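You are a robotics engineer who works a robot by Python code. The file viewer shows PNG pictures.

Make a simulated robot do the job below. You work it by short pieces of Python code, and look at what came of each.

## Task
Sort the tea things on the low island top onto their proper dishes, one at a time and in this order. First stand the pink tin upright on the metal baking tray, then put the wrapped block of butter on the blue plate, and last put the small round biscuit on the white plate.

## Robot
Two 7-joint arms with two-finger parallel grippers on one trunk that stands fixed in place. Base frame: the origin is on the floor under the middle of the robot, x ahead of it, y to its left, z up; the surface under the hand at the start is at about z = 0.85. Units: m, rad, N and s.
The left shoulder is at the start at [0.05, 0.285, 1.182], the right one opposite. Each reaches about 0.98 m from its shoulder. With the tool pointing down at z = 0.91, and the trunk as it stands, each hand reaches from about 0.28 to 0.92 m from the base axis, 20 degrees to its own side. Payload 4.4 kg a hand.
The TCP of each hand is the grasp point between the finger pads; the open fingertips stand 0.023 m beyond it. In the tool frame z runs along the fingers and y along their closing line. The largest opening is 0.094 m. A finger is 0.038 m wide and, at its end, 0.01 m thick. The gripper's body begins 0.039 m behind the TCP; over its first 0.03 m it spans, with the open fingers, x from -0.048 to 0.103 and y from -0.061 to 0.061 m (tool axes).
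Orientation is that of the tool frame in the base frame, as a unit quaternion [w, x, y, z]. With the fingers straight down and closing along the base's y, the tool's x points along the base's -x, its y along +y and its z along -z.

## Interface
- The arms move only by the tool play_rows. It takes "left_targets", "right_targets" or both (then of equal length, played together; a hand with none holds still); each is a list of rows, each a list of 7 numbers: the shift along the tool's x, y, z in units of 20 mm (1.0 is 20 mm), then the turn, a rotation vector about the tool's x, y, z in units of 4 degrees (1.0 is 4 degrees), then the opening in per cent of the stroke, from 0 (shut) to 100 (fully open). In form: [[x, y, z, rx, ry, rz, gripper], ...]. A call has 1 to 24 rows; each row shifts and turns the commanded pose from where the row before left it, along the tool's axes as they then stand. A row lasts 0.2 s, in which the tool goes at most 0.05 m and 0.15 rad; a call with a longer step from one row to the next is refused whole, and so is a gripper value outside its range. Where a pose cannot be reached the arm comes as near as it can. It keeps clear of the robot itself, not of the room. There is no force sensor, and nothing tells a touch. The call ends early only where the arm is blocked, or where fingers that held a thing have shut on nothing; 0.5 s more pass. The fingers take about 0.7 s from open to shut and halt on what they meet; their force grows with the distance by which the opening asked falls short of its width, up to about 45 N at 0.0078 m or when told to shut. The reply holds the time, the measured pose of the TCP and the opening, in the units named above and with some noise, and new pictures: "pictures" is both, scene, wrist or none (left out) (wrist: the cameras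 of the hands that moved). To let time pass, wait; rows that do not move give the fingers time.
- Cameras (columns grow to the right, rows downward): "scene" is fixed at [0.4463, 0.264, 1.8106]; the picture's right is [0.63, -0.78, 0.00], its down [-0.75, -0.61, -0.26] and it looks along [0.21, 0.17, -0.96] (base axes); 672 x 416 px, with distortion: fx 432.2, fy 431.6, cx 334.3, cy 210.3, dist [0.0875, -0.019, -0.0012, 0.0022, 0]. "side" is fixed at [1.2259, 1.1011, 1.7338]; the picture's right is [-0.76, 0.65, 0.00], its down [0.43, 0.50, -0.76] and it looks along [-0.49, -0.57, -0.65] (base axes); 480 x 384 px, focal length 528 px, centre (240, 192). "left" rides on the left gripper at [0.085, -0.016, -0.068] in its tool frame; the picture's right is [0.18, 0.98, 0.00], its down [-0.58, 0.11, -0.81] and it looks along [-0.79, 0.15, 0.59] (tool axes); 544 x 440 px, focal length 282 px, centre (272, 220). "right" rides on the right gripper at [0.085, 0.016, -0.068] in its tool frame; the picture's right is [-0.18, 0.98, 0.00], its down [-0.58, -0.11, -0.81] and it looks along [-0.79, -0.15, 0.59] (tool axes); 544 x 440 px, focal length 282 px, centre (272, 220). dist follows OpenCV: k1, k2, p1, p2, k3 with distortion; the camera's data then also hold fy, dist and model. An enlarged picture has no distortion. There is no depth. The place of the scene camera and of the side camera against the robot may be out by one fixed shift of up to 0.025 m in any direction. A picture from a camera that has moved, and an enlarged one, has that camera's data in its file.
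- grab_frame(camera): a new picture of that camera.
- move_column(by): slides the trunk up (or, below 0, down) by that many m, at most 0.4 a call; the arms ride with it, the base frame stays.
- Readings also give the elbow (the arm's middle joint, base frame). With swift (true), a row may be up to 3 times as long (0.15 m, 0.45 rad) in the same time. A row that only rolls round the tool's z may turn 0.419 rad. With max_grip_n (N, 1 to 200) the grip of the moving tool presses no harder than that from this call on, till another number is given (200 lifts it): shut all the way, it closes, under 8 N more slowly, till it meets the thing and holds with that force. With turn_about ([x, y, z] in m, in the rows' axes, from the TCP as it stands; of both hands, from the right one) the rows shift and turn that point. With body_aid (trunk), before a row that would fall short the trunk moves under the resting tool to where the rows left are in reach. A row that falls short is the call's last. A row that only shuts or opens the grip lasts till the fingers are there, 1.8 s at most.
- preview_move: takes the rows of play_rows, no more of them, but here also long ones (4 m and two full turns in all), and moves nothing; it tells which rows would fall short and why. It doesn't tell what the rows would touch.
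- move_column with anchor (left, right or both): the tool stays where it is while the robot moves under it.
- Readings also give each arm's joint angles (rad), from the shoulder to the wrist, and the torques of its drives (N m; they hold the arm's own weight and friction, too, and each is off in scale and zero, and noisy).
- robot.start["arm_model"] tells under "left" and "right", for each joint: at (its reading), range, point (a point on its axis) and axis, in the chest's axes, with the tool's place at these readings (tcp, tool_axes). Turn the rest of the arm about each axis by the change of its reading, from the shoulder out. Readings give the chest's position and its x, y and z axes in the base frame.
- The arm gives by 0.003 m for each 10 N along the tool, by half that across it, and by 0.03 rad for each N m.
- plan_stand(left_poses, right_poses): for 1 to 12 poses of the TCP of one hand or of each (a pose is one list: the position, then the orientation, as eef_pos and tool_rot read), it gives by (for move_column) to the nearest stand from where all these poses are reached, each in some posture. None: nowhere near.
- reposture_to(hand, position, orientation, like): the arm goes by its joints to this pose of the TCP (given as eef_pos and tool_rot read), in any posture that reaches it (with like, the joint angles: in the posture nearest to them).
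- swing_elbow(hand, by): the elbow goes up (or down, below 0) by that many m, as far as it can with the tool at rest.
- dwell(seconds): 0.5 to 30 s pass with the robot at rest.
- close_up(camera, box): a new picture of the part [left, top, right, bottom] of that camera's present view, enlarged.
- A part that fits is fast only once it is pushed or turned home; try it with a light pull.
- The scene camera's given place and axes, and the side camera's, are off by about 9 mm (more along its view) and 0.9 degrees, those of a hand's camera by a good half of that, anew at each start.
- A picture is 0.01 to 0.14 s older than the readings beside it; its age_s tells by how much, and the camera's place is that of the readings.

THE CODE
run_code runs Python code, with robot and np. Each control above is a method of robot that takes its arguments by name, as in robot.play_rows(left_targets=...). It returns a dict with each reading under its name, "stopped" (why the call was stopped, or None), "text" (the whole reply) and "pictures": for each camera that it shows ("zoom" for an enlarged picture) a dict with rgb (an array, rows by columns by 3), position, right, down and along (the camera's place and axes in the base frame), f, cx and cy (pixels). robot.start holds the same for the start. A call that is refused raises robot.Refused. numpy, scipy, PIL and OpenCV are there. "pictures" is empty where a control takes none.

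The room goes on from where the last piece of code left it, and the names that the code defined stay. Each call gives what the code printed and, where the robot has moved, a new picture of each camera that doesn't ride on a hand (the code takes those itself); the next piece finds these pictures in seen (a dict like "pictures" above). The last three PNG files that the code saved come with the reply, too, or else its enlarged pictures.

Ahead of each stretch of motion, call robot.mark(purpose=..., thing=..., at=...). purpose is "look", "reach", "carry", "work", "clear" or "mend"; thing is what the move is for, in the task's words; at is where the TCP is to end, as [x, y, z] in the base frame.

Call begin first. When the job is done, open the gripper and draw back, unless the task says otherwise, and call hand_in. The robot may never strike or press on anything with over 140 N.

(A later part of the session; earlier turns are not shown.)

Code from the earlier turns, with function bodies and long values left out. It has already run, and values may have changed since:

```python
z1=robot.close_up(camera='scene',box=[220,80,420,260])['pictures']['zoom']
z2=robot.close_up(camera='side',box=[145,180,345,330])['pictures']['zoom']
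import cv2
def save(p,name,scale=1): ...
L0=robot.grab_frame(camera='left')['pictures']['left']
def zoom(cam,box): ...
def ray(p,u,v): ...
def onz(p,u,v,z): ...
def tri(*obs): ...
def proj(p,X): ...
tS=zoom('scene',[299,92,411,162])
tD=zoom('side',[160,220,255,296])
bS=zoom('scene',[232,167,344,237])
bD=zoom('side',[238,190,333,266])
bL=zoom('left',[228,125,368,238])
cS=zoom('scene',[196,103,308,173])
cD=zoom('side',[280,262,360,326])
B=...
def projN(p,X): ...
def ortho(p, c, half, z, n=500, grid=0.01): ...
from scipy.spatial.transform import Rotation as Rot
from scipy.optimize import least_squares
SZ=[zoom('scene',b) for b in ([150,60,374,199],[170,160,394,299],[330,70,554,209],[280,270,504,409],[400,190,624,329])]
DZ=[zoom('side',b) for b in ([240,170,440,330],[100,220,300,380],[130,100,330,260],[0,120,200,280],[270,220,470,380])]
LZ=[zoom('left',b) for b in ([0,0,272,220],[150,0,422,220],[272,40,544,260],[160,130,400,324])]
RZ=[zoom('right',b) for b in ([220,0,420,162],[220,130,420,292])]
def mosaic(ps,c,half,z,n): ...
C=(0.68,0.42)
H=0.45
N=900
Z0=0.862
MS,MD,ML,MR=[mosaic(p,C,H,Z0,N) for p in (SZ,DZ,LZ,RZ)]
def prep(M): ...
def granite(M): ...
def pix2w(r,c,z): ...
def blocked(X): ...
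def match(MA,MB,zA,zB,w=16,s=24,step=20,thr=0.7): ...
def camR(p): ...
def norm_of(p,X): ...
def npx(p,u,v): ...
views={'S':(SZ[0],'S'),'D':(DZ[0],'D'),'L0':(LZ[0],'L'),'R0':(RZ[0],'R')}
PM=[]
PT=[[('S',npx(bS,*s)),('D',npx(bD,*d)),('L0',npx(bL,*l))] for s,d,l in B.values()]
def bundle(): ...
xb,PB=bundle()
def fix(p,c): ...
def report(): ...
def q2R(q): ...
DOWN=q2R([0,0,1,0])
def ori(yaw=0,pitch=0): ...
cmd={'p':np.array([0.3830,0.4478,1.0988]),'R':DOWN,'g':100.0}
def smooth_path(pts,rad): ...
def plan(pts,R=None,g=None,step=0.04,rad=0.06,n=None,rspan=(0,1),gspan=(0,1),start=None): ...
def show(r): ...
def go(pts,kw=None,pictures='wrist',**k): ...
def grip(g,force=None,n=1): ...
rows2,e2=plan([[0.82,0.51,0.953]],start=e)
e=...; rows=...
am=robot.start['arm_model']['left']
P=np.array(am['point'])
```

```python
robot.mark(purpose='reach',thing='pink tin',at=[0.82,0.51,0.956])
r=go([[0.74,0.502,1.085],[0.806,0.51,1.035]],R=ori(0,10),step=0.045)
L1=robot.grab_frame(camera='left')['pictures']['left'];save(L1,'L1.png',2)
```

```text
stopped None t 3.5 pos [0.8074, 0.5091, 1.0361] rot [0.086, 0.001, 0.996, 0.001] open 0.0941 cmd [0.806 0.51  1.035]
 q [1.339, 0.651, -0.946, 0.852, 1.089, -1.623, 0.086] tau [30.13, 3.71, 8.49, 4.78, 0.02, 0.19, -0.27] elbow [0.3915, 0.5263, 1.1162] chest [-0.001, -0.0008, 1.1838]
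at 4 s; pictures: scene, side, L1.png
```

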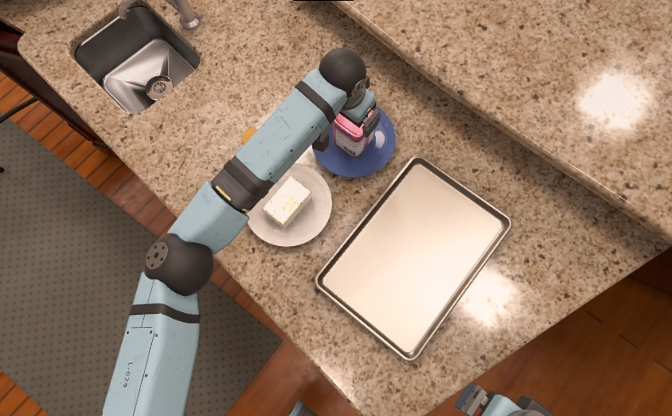

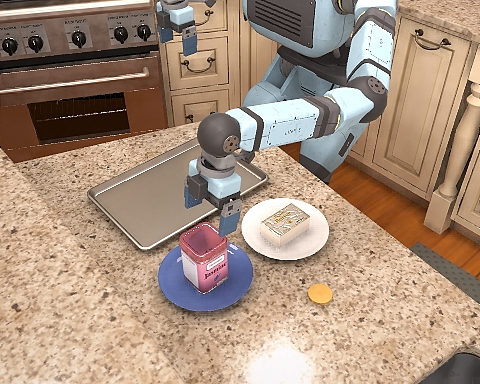

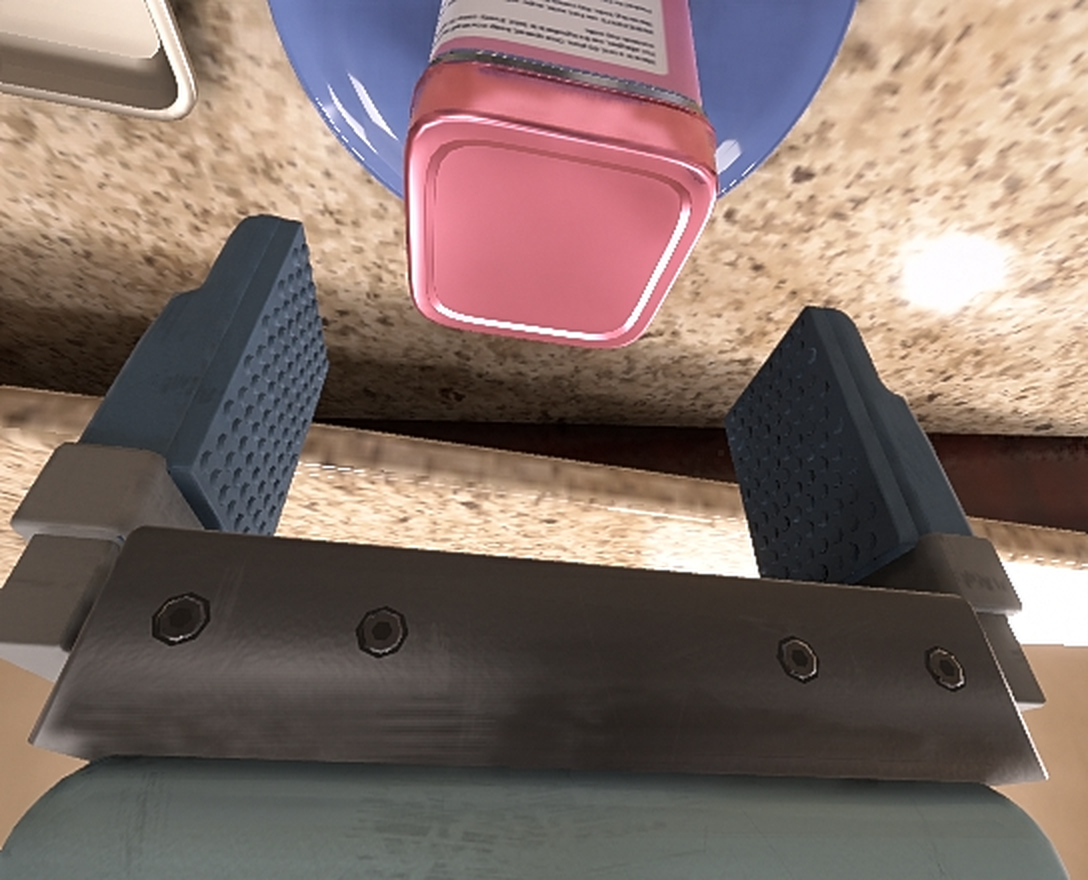

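```python
def addview(name,boxes,thr=0.7):
    zs=[zoom('left',b) for b in boxes]
    views[name]=(zs[0],'L')
    M=mosaic(zs,C,H,Z0,N);m=match(MS,M,Z0,Z0,s=30,thr=thr);print(name,len(m),(m[:,1]-m[:,0]).mean(0),(m[:,1]-m[:,0]).std(0))
    PM.append(('S',norm_of(views['S'][0],m[:,0]),name,norm_of(zs[0],m[:,1])))
    return zs
zs1=addview('L1',[[0,0,272,220],[272,0,544,220]])
xb,PB=bundle();report()
fz=zoom('left',[100,90,460,381])
Rt=q2R(r['left_tool_rot']);pt=np.array(r['left_eef_pos'])
print('cam in tool',Rt.inv().apply(L1['position']-pt))
for sx in (1,-1):
    for sy in (-1,1):
        X=pt+Rt.apply([0.019*sx,0.047*sy,0.023]);print(sx,sy,2*proj(L1,X),2*proj(fix(L1,'L1'),X))
save(np.hstack([ortho(fix(L1,'L1'),(0.82,0.51),0.06,0.98,600),ortho(fix(tS,'S'),(0.82,0.51),0.06,0.98,600)]),'o1.png')
gD=zoom('side',[150,170,290,282]);im=gD['rgb'].copy()
for sx in (1,-1):
    for sy in (-1,1):
        X=pt+Rt.apply([0.019*sx,0.047*sy,0.023]);cv2.circle(im,tuple(int(round(v)) for v in proj(fix(gD,'D'),X)),2,(255,255,0),-1)
save(im,'g.png',2)
```

```text
L1 39 [0.0101 0.0096 0.    ] [0.0026 0.005  0.    ]
z 0.8579425850996755 +- 0.003110131482940339 rms 0.1938841468419929
[[ 0.0023 -0.0136  0.0017  0.0024 -0.0007  0.0014]
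 [-0.0079  0.0125 -0.005  -0.004   0.0012  0.0102]
 [ 0.0005  0.0039 -0.0037 -0.0028 -0.0034 -0.009 ]
 [-0.0016 -0.0037  0.0011  0.0044 -0.0009 -0.0045]
 [-0.      0.0001  0.0002 -0.0001 -0.0004 -0.0012]
 [-0.0001 -0.0002  0.      0.0004 -0.0001 -0.0004]
 [ 0.0001  0.0001 -0.0003 -0.0002  0.0001  0.0005]]
FL [0.6544 0.5552 0.9027] [0.0002, 0.0001, 0.0001]
FR [0.655  0.4959 0.9028] [0.0001, 0.0001, 0.0001]
NR [0.5581 0.4961 0.9024] [0.0002, 0.0004, 0.0004]
NL [0.558  0.5555 0.9031] [0.0005, 0.0001, 0.0005]
sun [0.6062 0.5385 0.9037] [0.0002, 0.0002, 0.0001]
NRb (array([0.5578, 0.4955, 0.8658]), [0.0001, 0.0001])
FRb (array([0.6545, 0.4961, 0.8641]), [0.0003, 0.0003])
NLb (array([0.5578, 0.5558, 0.8651]), [0.0001, 0.0001])
biscuit (array([0.678 , 0.7004, 0.8654]), [0.0003, 0.0003])
tin top (array([0.8245, 0.5113, 0.978 ]), [0.0003, 0.0003])
cam in tool [ 0.0862 -0.0158 -0.0669]
1 -1 [305.4704 235.2925] [314.316  217.2902]
1 1 [783.8712 311.0462] [775.8346 295.6724]
-1 -1 [329.7213 376.3557] [335.4217 357.3875]
-1 1 [707.0261 422.896 ] [701.8911 407.0702]
at 4 s; pictures: o1.png, g.png
```

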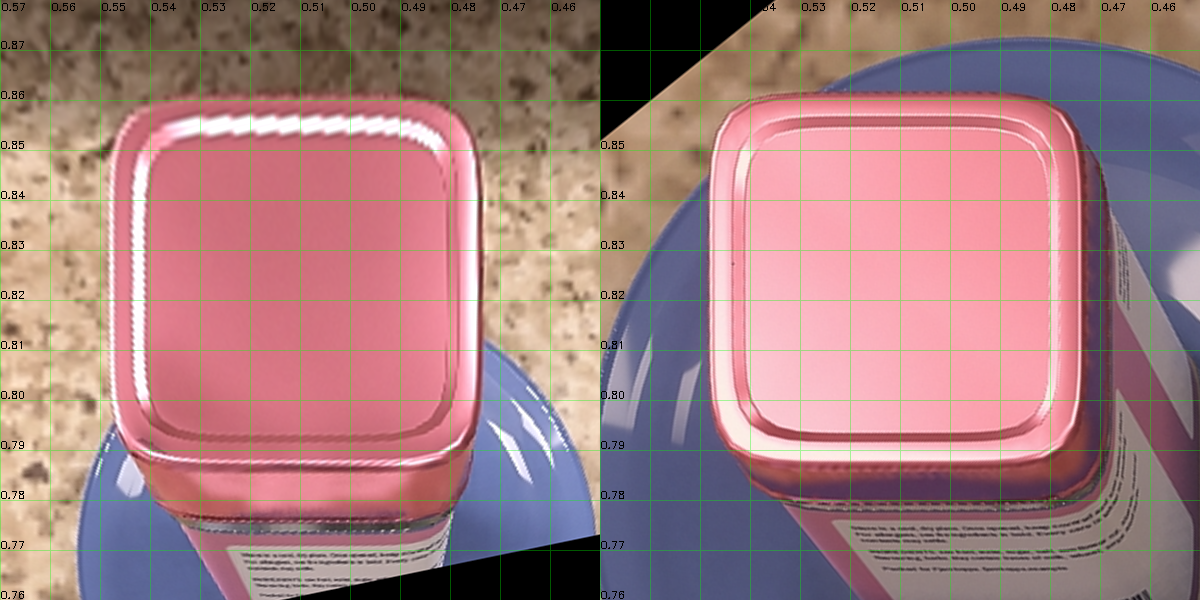

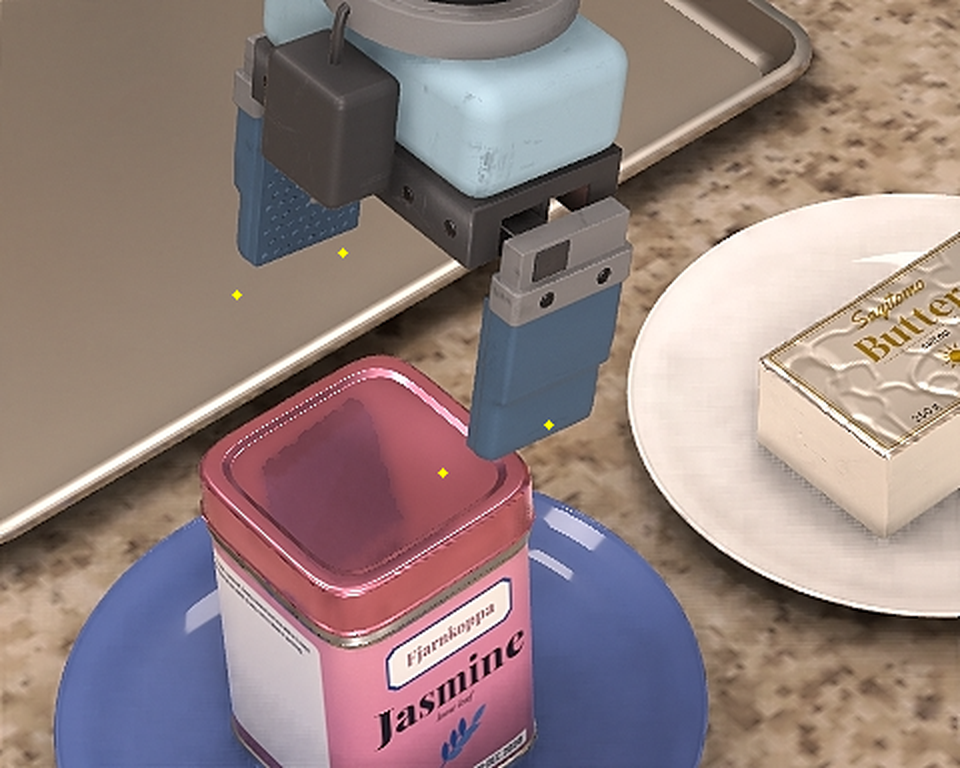

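```python
fA=zoom('left',[85,90,221,200]);fB=zoom('left',[330,130,466,240]);fD=zoom('side',[172,178,252,242])
save(fA,'fA.png',2);save(fB,'fB.png',2);save(fD,'fD.png',2)
```

```text
at 4 s; pictures: fA.png, fB.png, fD.png
```

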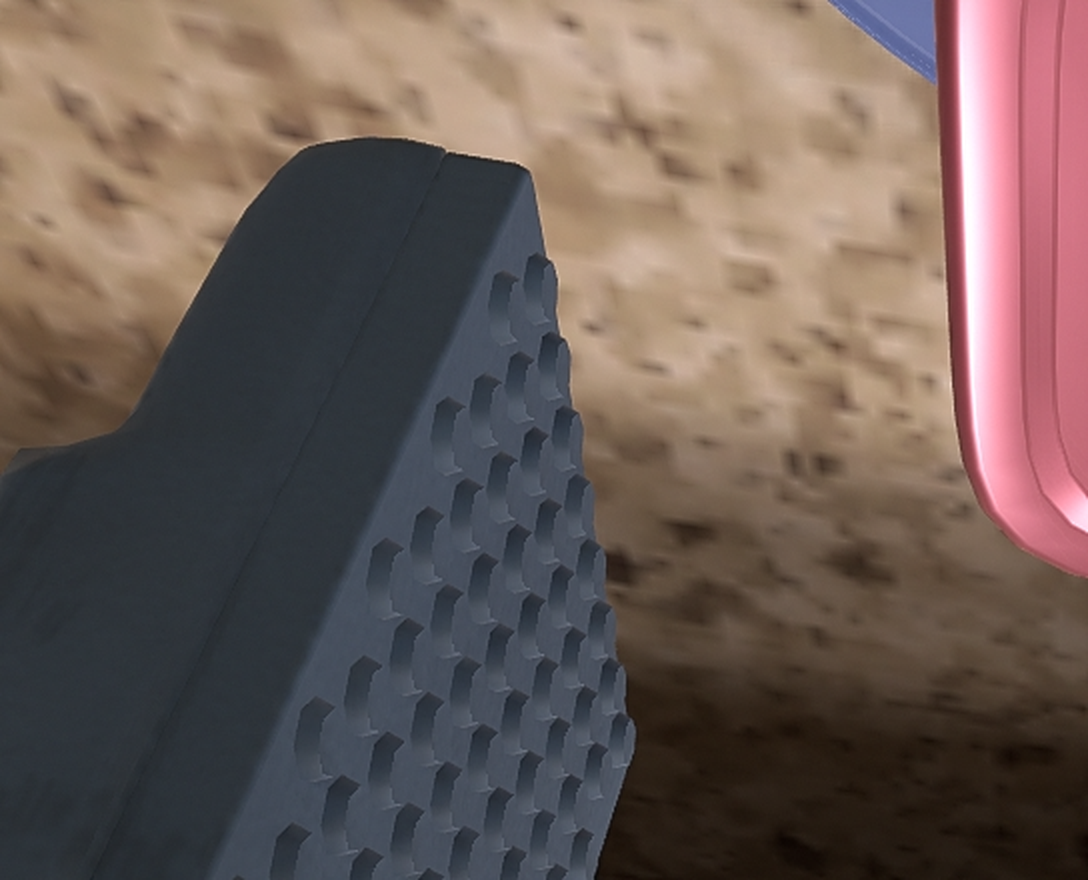

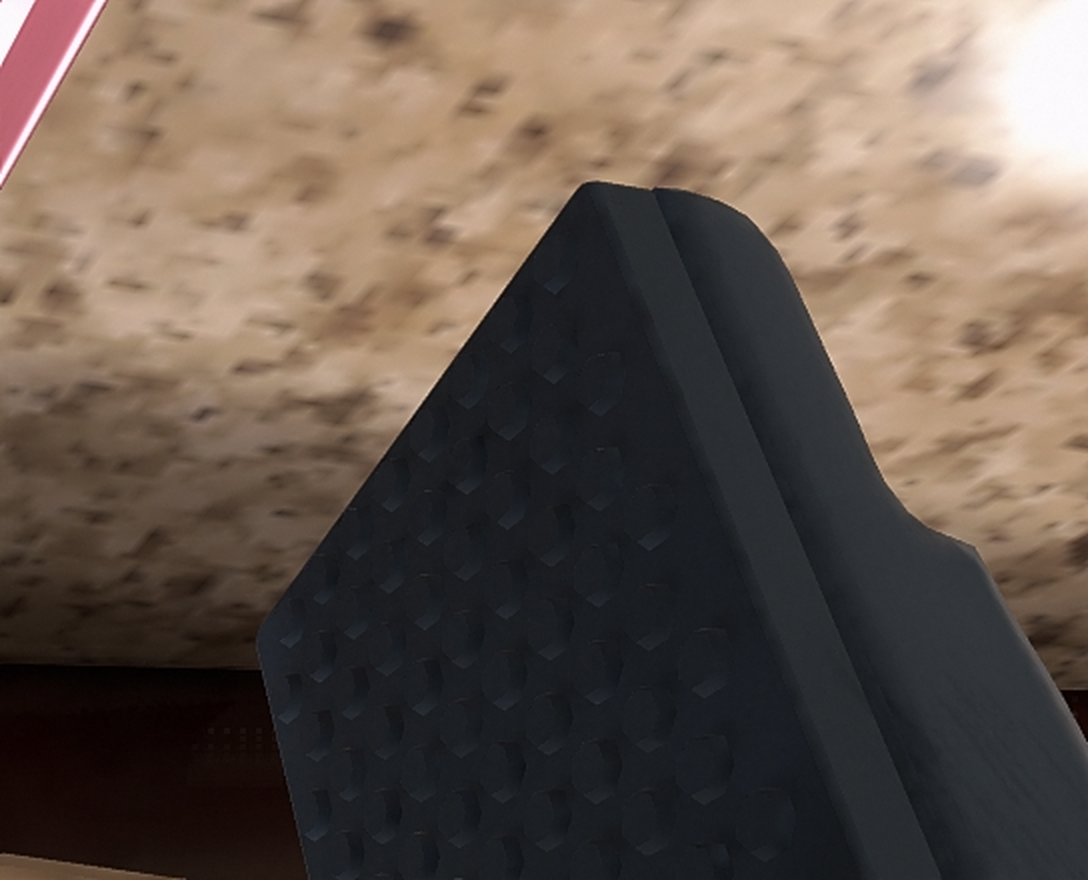

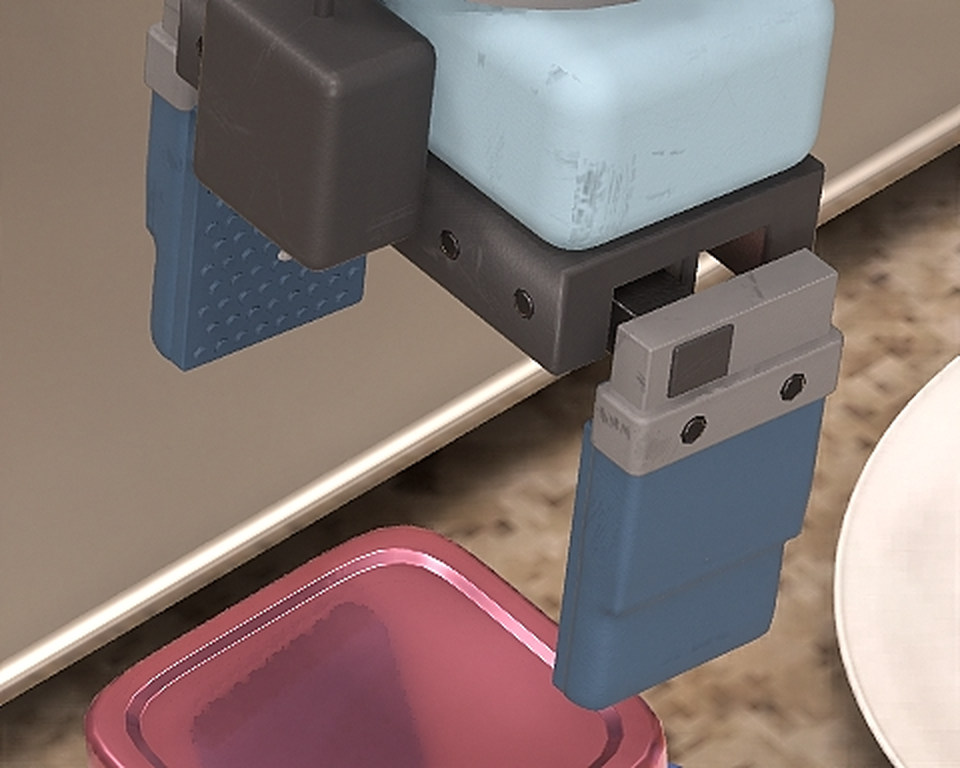

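```python
CT=np.array([0.085,-0.016,-0.068])
RCT=Rot.from_matrix(np.array([(DOWN.inv()*Rot.from_matrix(camR(L0))).as_matrix(),(Rt.inv()*Rot.from_matrix(camR(L1))).as_matrix()])).mean().as_matrix()
print(RCT.T)
def n2(p,u,v): return np.array([((u+0.5)/2-p['cx'])/p['f'],((v+0.5)/2-p['cy'])/p['f']])
FO=[('L1','L1',(1,-1),n2(fA,528,165)),('L1','L1',(-1,-1),n2(fA,628,762)),('L1','L1',(1,1),n2(fB,587,180)),('L1','L1',(-1,1),n2(fB,256,638)),
    ('L1','D',(-1,-1),n2(fD,185,372)),('L1','D',(1,-1),n2(fD,362,300)),('L1','D',(-1,1),n2(fD,553,685))]
def bundle():
    cams=['S','D','L','R'];hv=[k for k,v in views.items() if v[1] in 'LR']
    def poses(x):
        P={};T={}
        for k,(p,c) in views.items():
            e=x[1+6*cams.index(c):7+6*cams.index(c)];R=camR(p);o=p['position']
            if k in hv:
                h=x[25+6*hv.index(k):31+6*hv.index(k)];o=o+h[:3];R=R@Rot.from_rotvec(h[3:]).as_matrix()
                RT=R@RCT.T;T[k]=(o-RT@CT,RT)
            P[k]=(o+R@e[:3],R@Rot.from_rotvec(e[3:]).as_matrix())
        return P,T
    def pl(P,n,z):
        d=np.c_[n,np.ones(len(n))]@P[1].T;return (P[0]+d*((z-P[0][2])/d[:,2])[:,None])[:,:2]
    def fing(x,P,T):
        a,b,c=np.array([0.0185,0.0477,0.0225])+x[-3:];r=[]
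        for tv,cv,(sx,sy),n in FO:
            X=T[tv][0]+T[tv][1]@[a*sx,b*sy,c];d=(X-P[cv][0])@P[cv][1];r.append(d[:2]-n*d[2])
        return np.array(r)
    def f(x):
        P,T=poses(x);r=[]
        for a,na,b,nb in PM: r.append(((pl(P[a],na,x[0])-pl(P[b],nb,x[0]))/0.0005).ravel())
        for ob in PT:
            A=np.zeros((3,3));bb=np.zeros(3);rs=[]
            for k,n in ob:
                d=P[k][1]@np.r_[n,1];d/=np.linalg.norm(d);M=np.eye(3)-np.outer(d,d);A+=M;bb+=M@P[k][0];rs.append((P[k][0],M))
            X=np.linalg.solve(A,bb)
            for o,M in rs: r.append(M@(X-o)/0.0007)
        r.append(fing(x,P,T).ravel()/0.0003)
        sig=np.r_[[.012,.012,.016,.01,.01,.01]*2,[.004,.004,.006,.006,.006,.006]*2,[.0008,.0008,.0008,.0015,.0015,.0015]*len(hv),[.001,.001,.0007]]
        r.append(x[1:]/sig)
        return np.concatenate(r)
    x0=np.r_[0.86,np.zeros(24+6*len(hv)+3)]
    s=least_squares(f,x0,loss='soft_l1',f_scale=3,x_scale=0.003)
    cov=np.linalg.inv(s.jac.T@s.jac);P,T=poses(s.x)
    print('z',s.x[0],'+-',cov[0,0]**.5,'rms',np.sqrt(np.mean(s.fun**2)));print(s.x[1:-3].reshape(-1,6),s.x[-3:]);print('finger res',fing(s.x,P,T).ravel()); print({k:v[0] for k,v in T.items()})
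    return s.x,P
xb,PB=bundle();report()
save(np.hstack([ortho(fix(L1,'L1'),(0.83,0.51),0.06,0.973,600),ortho(fix(tS,'S'),(0.83,0.51),0.06,0.973,600)]),'o1.png')
```

```text
[[ 0.1853  0.9827  0.    ]
 [-0.5807  0.1095 -0.8067]
 [-0.7928  0.1495  0.5909]]
z 0.8494426260353793 +- 0.0010731848404281902 rms 0.25234865034742593
[[ 0.0057 -0.0142  0.0074  0.0024 -0.0003  0.003 ]
 [-0.0136  0.0202 -0.0052 -0.004   0.0024  0.0113]
 [-0.0008 -0.0006  0.0038 -0.0028 -0.005  -0.008 ]
 [-0.0026 -0.0072  0.008   0.0048 -0.003  -0.005 ]
 [ 0.0001  0.0002  0.0006 -0.0001 -0.0001 -0.0013]
 [-0.0001 -0.0001 -0.0003  0.0003 -0.0002 -0.0003]
 [-0.0002 -0.0001 -0.0002 -0.0002 -0.0001  0.0001]] [ 0.0002  0.0001 -0.0003]
finger res [-0.      0.0001  0.0001 -0.0005  0.0001  0.0001 -0.0001  0.0001 -0.0002
 -0.0001  0.0002  0.     -0.     -0.    ]
{'L0': array([0.3834, 0.4472, 1.0979]), 'R0': array([0.5106, 0.008 , 1.1145]), 'L1': array([0.8062, 0.5092, 1.0346])}
FL [0.6593 0.5545 0.8944] [0.0002, 0.0001, 0.0001]
FR [0.6597 0.495  0.8944] [0.0001, 0.0001, 0.0001]
NR [0.5625 0.4954 0.8941] [0.0002, 0.0004, 0.0004]
NL [0.5626 0.555  0.8947] [0.0005, 0.0001, 0.0005]
sun [0.6109 0.5378 0.8953] [0.0002, 0.0002, 0.0001]
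NRb (array([0.5623, 0.4948, 0.8573]), [0.0001, 0.0001])
FRb (array([0.6593, 0.4952, 0.8556]), [0.0003, 0.0003])
NLb (array([0.5623, 0.5553, 0.8566]), [0.0001, 0.0001])
biscuit (array([0.6832, 0.7002, 0.8569]), [0.0003, 0.0003])
tin top (array([0.8299, 0.5102, 0.9699]), [0.0003, 0.0003])
at 4 s; pictures: o1.png
```

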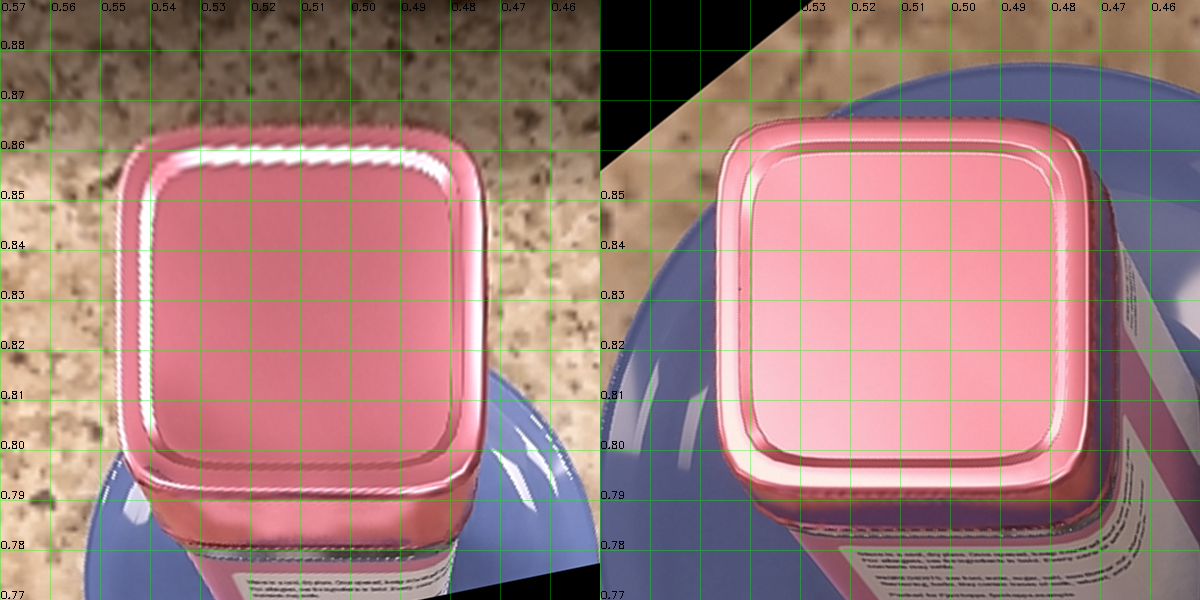

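```python
robot.mark(purpose='reach',thing='pink tin',at=[0.83,0.510,0.947])
rows,e=plan([[0.83,0.5102,0.947]],step=0.028)
pv=robot.preview_move(left_targets=rows)['text'];print(pv)
assert 'every row' in pv
r=go([[0.83,0.5102,0.947]],step=0.028)
save(r['pictures']['left'],'a.png',1.5)
assert r['stopped'] is None and np.linalg.norm(np.array(r['left_eef_pos'])-cmd['p'])<0.005
r=grip(0,force=20)
save(r['pictures']['left'],'b.png',1.5)
save(zoom('side',[140,190,290,310]),'c.png',2)
```

```text
every row is in reach
stopped None t 4.9 pos [0.8308, 0.5093, 0.9473] rot [0.086, 0.002, 0.996, 0.0] open 0.0941 cmd [0.83   0.5102 0.947 ]
 q [1.279, 0.553, -0.946, 0.653, 1.049, -1.47, 0.0] tau [31.71, 4.24, 6.57, 5.8, 0.12, 0.08, -0.26] elbow [0.4039, 0.4942, 1.0888] chest [-0.001, -0.0007, 1.1838]
stopped None t 6.1 pos [0.8306, 0.5099, 0.9479] rot [0.087, 0.001, 0.996, 0.001] open 0.0814 cmd [0.83   0.5102 0.947 ]
 q [1.278, 0.557, -0.946, 0.656, 1.049, -1.47, 0.0] tau [31.66, 4.27, 6.44, 5.61, 0.15, 0.08, -0.25] elbow [0.4031, 0.4943, 1.0852] chest [-0.001, -0.0007, 1.1838]
at 6 s; pictures: scene, side, a.png, b.png, c.png
```

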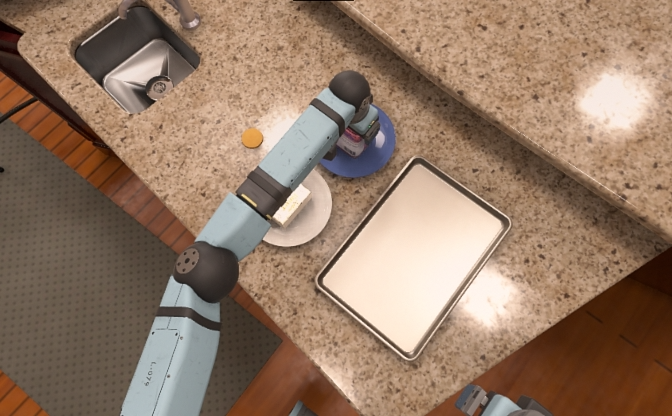

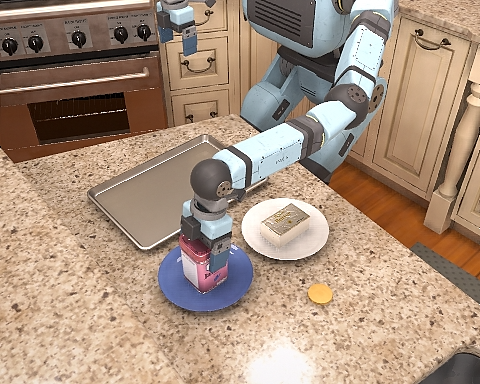

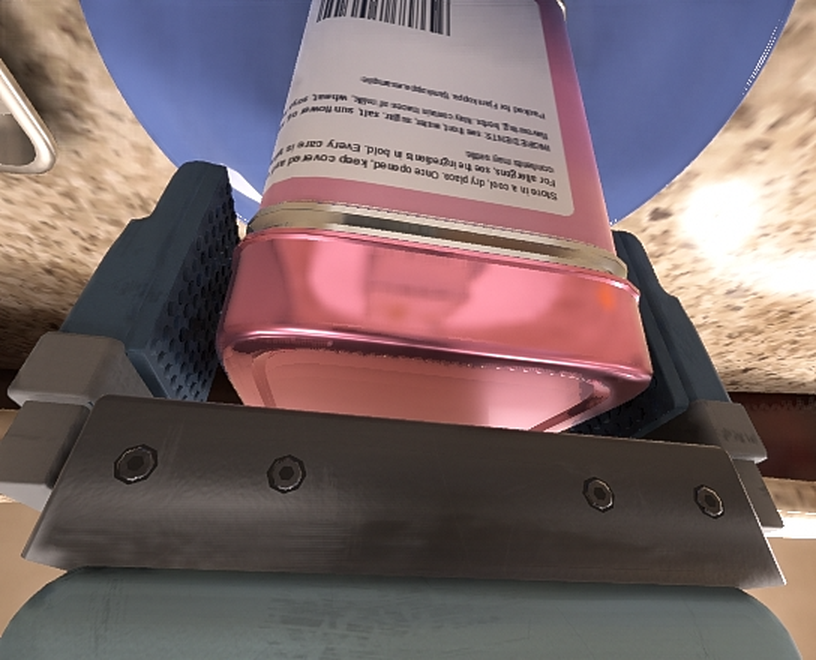

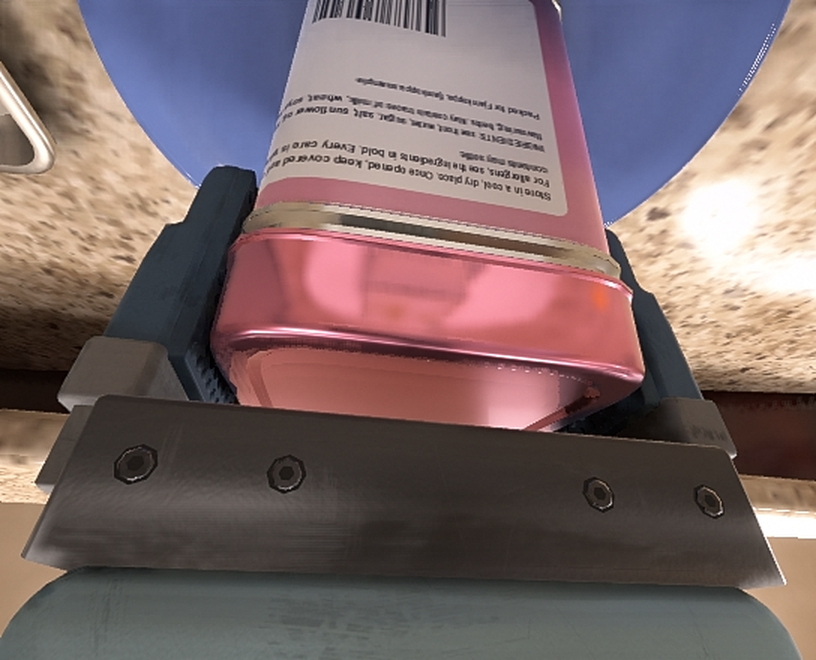

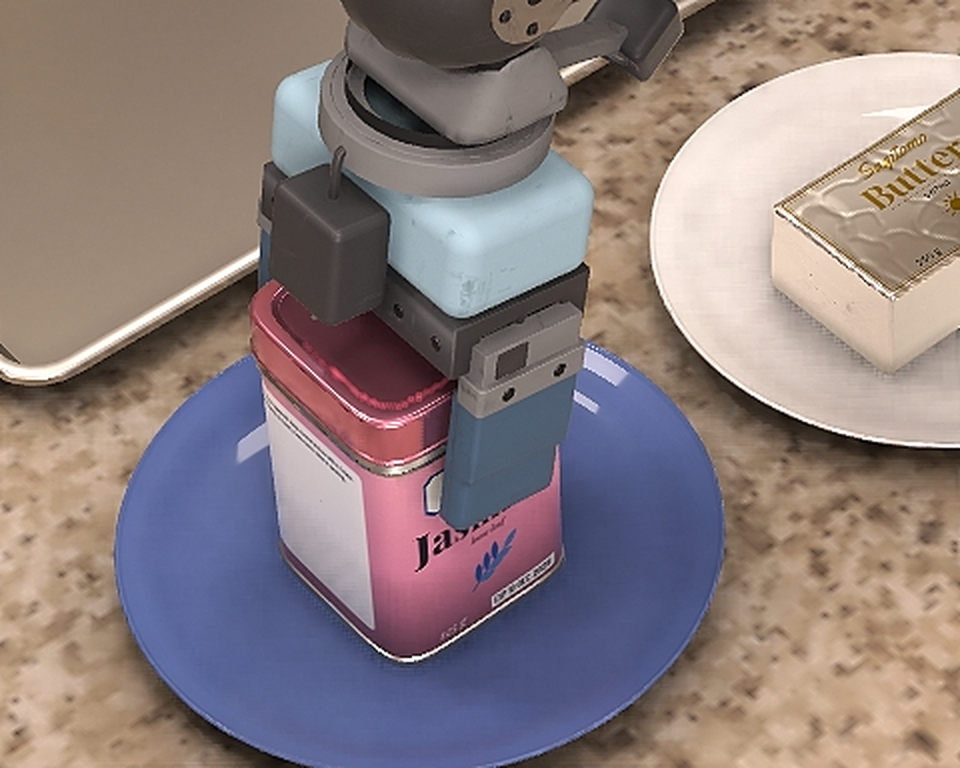

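```python
g=robot.grab_frame(camera='left');print(g['text']);Lg=g['pictures']['left'];save(Lg,'a.png',1.5)
SF=[fix(p,'S') for p in SZ];DF=[fix(p,'D') for p in DZ]
save(np.hstack([ortho(fix(zoom('scene',[290,140,530,370]),'S'),(0.71,0.245),0.22,0.852,800,0.02),ortho(fix(zoom('side',[80,110,280,270]),'D'),(0.71,0.245),0.22,0.852,800,0.02)]),'o2.png')
# plate rims from the start pictures
def circ(obs,z0):
    def f(x): return [np.linalg.norm(onz(p,u,v,x[2])[:2]-x[:2])-x[3] for p,pts in obs for u,v in pts]
    c=np.mean([onz(obs[0][0],u,v,z0) for u,v in obs[0][1]],0)
    s=least_squares(f,[c[0],c[1],z0,0.1]);return s.x,np.abs(s.fun).max()
print('white',circ([(fix(z1,'S'),[(159,288),(262,189),(364,285),(263,384)]),(fix(z2,'D'),[(232,125),(335,55),(442,132),(340,204)])],0.87))
print('blue',circ([(fix(z1,'S'),[(315,132),(511,134),(415,224)]),(fix(z2,'D'),[(31,245),(145,328),(260,238)])],0.87))
```

```text
taken
white (array([0.6107, 0.525 , 0.869 , 0.0996]), np.float64(0.0009357244910752766))
blue (array([0.8301, 0.5098, 0.8688, 0.0997]), np.float64(0.0008010381599132671))
at 6 s; pictures: a.png, o2.png
```

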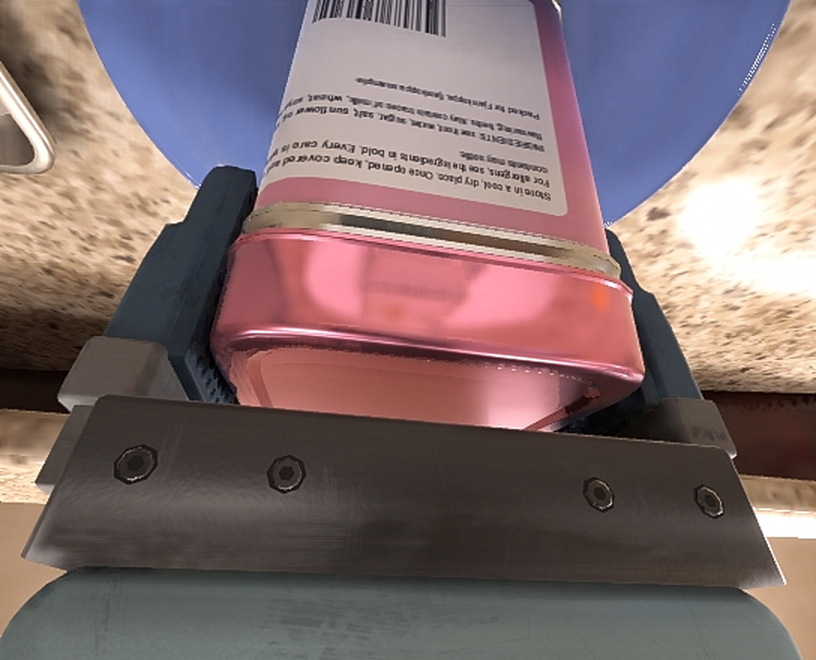

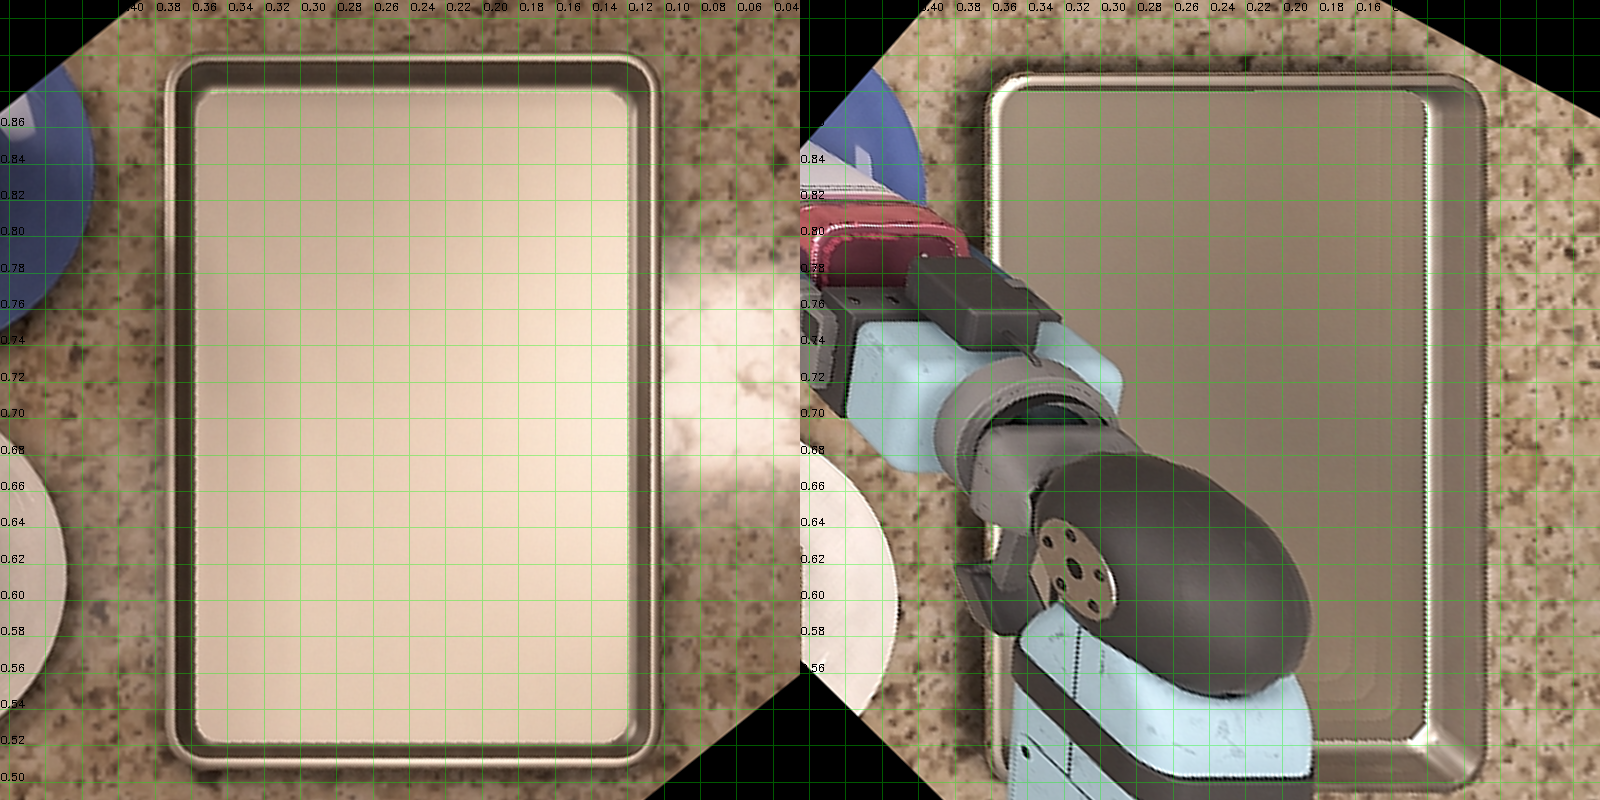

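```python
robot.mark(purpose='carry',thing='pink tin',at=[0.70,0.243,0.943])
pts=[[0.828,0.51,1.02],[0.70,0.243,1.02],[0.70,0.243,0.952]]
rows,e=plan(pts,step=0.036,rad=0.05)
pv=robot.preview_move(left_targets=rows)['text'];print(len(rows),pv);assert 'every row' in pv
r=go(pts,step=0.036,rad=0.05)
save(r['pictures']['left'],'a.png',1.5)
h1=zoom('side',[130,130,230,210]);save(h1,'c.png',2)
```

```text
17 every row is in reach
stopped None t 9.8 pos [0.7003, 0.2413, 0.9524] rot [0.086, 0.001, 0.996, 0.001] open 0.0814 cmd [0.7   0.243 0.952]
 q [1.101, 0.572, -1.016, 1.496, 1.028, -1.679, 0.74] tau [28.57, 2.79, 11.45, 4.66, -0.01, 0.08, -0.32] elbow [0.3777, 0.5002, 1.0302] chest [0.001, -0.0005, 1.1817]
at 10 s; pictures: scene, side, a.png, c.png
```

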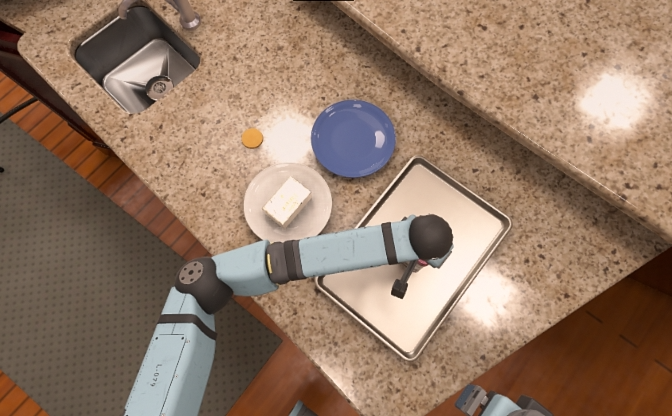

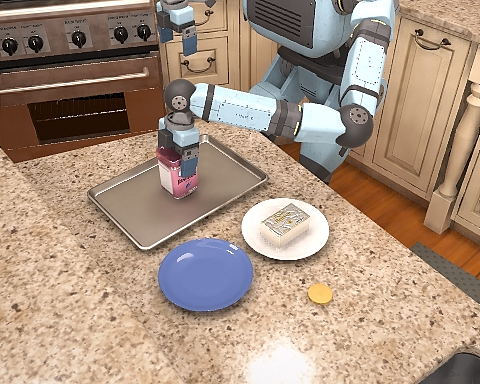

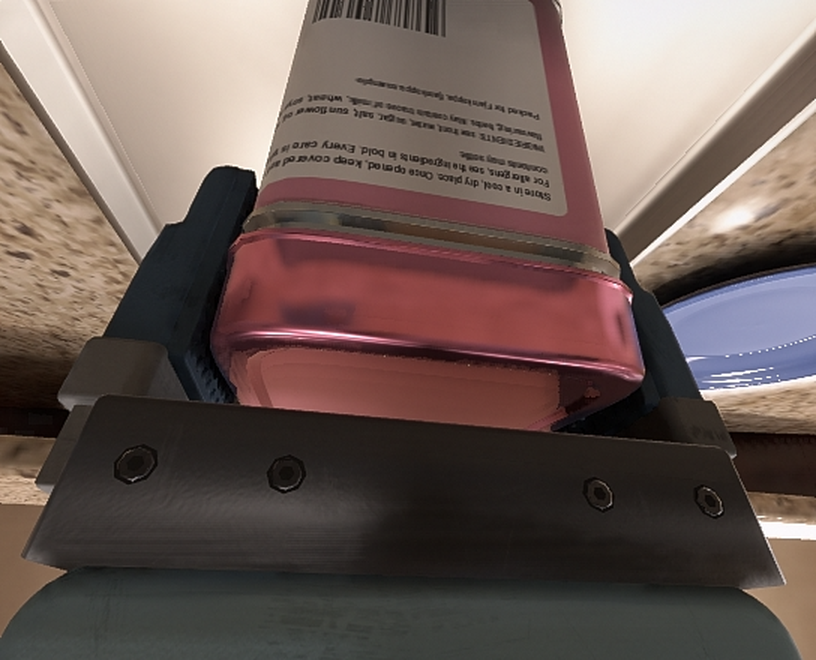

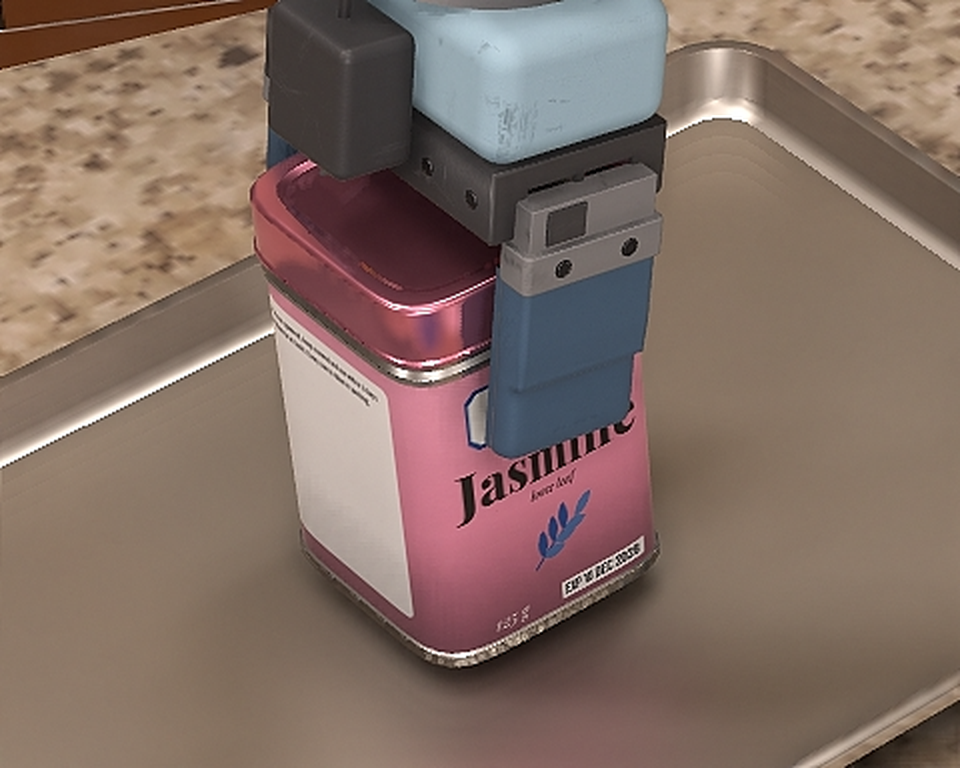

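```python
r=go([[0.70,0.243,0.9425]],n=3)
save(r['pictures']['left'],'a.png',1.5)
h2=zoom('side',[130,130,230,210]);save(h2,'c.png',2)
def shift(pa,pb,box,s=25):
    x0,y0,x1,y1=box;A=cv2.cvtColor(pa['rgb'],cv2.COLOR_RGB2GRAY);Bm=cv2.cvtColor(pb['rgb'],cv2.COLOR_RGB2GRAY)
    res=cv2.matchTemplate(Bm[y0-s:y1+s,x0-s:x1+s],A[y0:y1,x0:x1],cv2.TM_CCOEFF_NORMED);i,j=np.unravel_index(res.argmax(),res.shape)
    try:
        di=0.5*(res[i-1,j]-res[i+1,j])/(res[i-1,j]-2*res[i,j]+res[i+1,j]);dj=0.5*(res[i,j-1]-res[i,j+1])/(res[i,j-1]-2*res[i,j]+res[i,j+1])
    except IndexError: di=dj=0
    return np.array([j-s+dj,i-s+di,res[i,j]])
print('tin',shift(h1,h2,(240,245,320,305)),'hand',shift(h1,h2,(250,80,330,150)),'expected',proj(fix(h1,'D'),[0.7,0.28,0.88-0.0095])-proj(fix(h1,'D'),[0.7,0.28,0.88]))
```

```text
stopped None t 10.7 pos [0.7004, 0.2427, 0.9454] rot [0.087, 0.001, 0.996, 0.001] open 0.0814 cmd [0.7    0.243  0.9425]
 q [1.091, 0.572, -1.018, 1.494, 1.021, -1.67, 0.74] tau [26.08, 2.64, 9.92, 4.31, 0.18, 0.03, -0.33] elbow [0.3767, 0.497, 1.0236] chest [0.0006, -0.0006, 1.1818]
tin [1.7326 8.9726 0.7839] hand [ 1.2224 10.7964  0.9101] expected [ 1.3076 14.0385]
at 11 s; pictures: scene, side, a.png, c.png
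```

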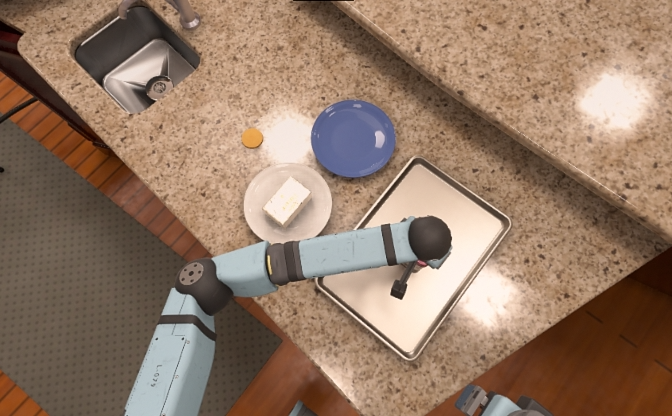

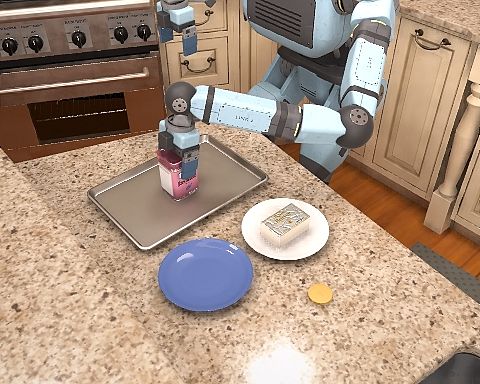

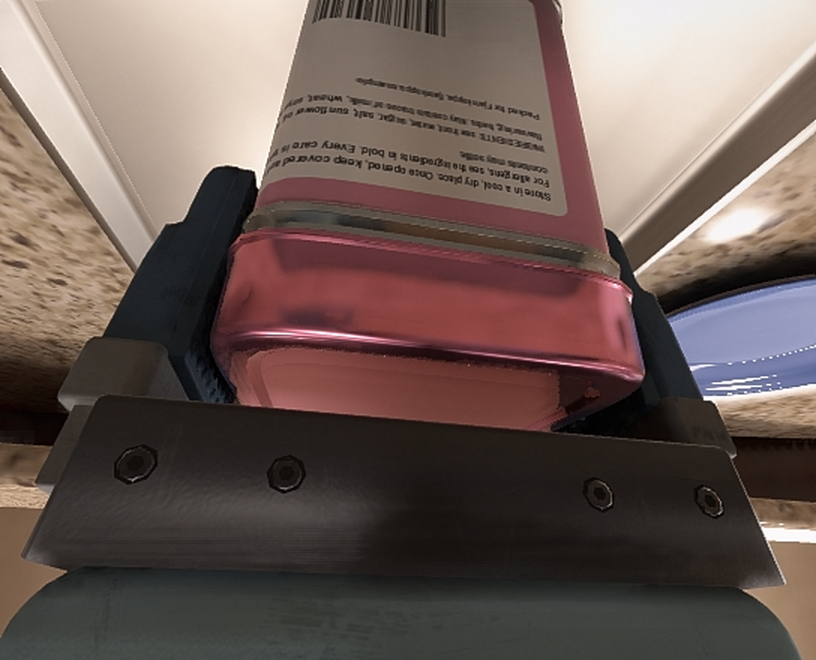

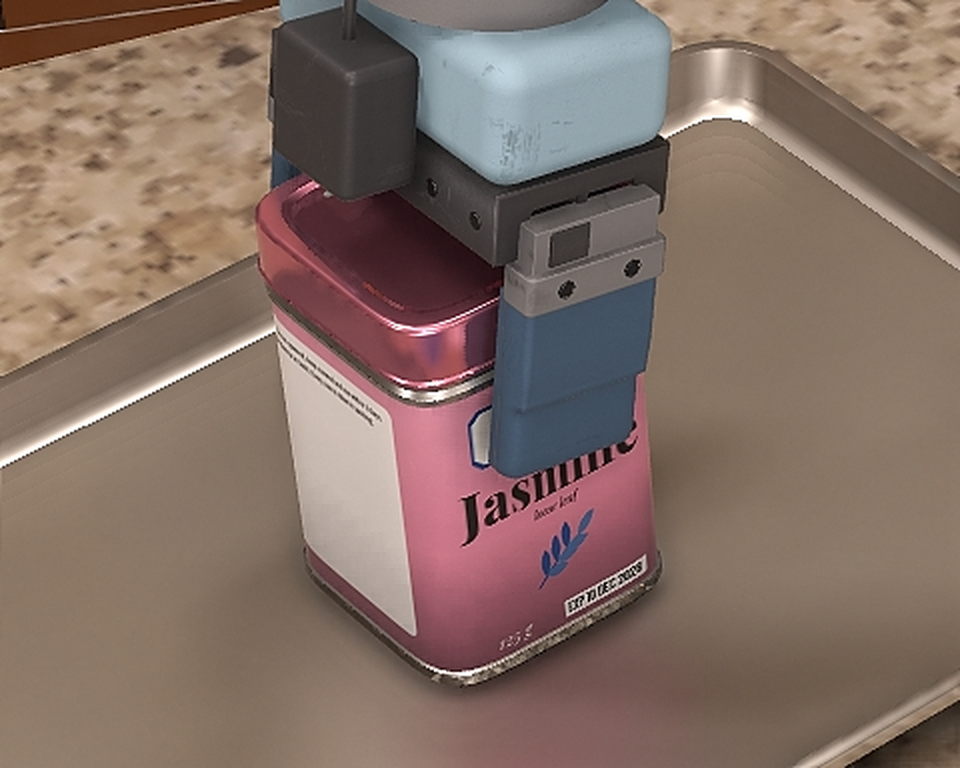

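```python
robot.mark(purpose='clear',thing='pink tin',at=[0.695,0.243,1.01])
r=grip(100)
assert r['left_opening']>0.092
pts=[[0.692,0.243,1.055],[0.600,0.525,1.01],[0.605,0.525,0.93]]
rows,e=plan(pts,g=86,gspan=(0.5,0.8),step=0.04,rad=0.05)
pv=robot.preview_move(left_targets=rows)['text'];print(len(rows),pv);assert 'every row' in pv
robot.mark(purpose='reach',thing='wrapped block of butter',at=[0.609,0.525,0.890])
r=go(pts,g=86,gspan=(0.5,0.8),step=0.04,rad=0.05)
L2=robot.grab_frame(camera='left')['pictures']['left'];save(L2,'a.png',1.5)
save(np.hstack([ortho(fix(L2,'L'),(0.611,0.525),0.07,0.8945,600),ortho(fix(bS,'S'),(0.611,0.525),0.07,0.8945,600)]),'o1.png')
save(zoom('side',[140,120,350,288]),'c.png',2)
```

```text
stopped None t 11.3 pos [0.7011, 0.2417, 0.9422] rot [0.086, 0.002, 0.996, 0.0] open 0.0938 cmd [0.7    0.243  0.9425]
 q [1.089, 0.572, -1.019, 1.494, 1.019, -1.667, 0.74] tau [27.4, 2.73, 11.4, 4.55, 0.01, 0.06, -0.3] elbow [0.3758, 0.4955, 1.0212] chest [0.0011, -0.0005, 1.1816]
18 every row is in reach
stopped None t 15.4 pos [0.6054, 0.5242, 0.9298] rot [0.086, 0.001, 0.996, 0.001] open 0.0801 cmd [0.605 0.525 0.93 ]
 q [0.845, 1.136, -0.841, 1.646, 1.223, -1.482, 0.389] tau [18.71, 13.59, 11.93, 2.74, -0.01, 0.17, -0.38] elbow [0.2025, 0.661, 1.0643] chest [-0.0004, 0.0001, 1.1829]
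at 15 s; pictures: scene, side, a.png, o1.png, c.png
```

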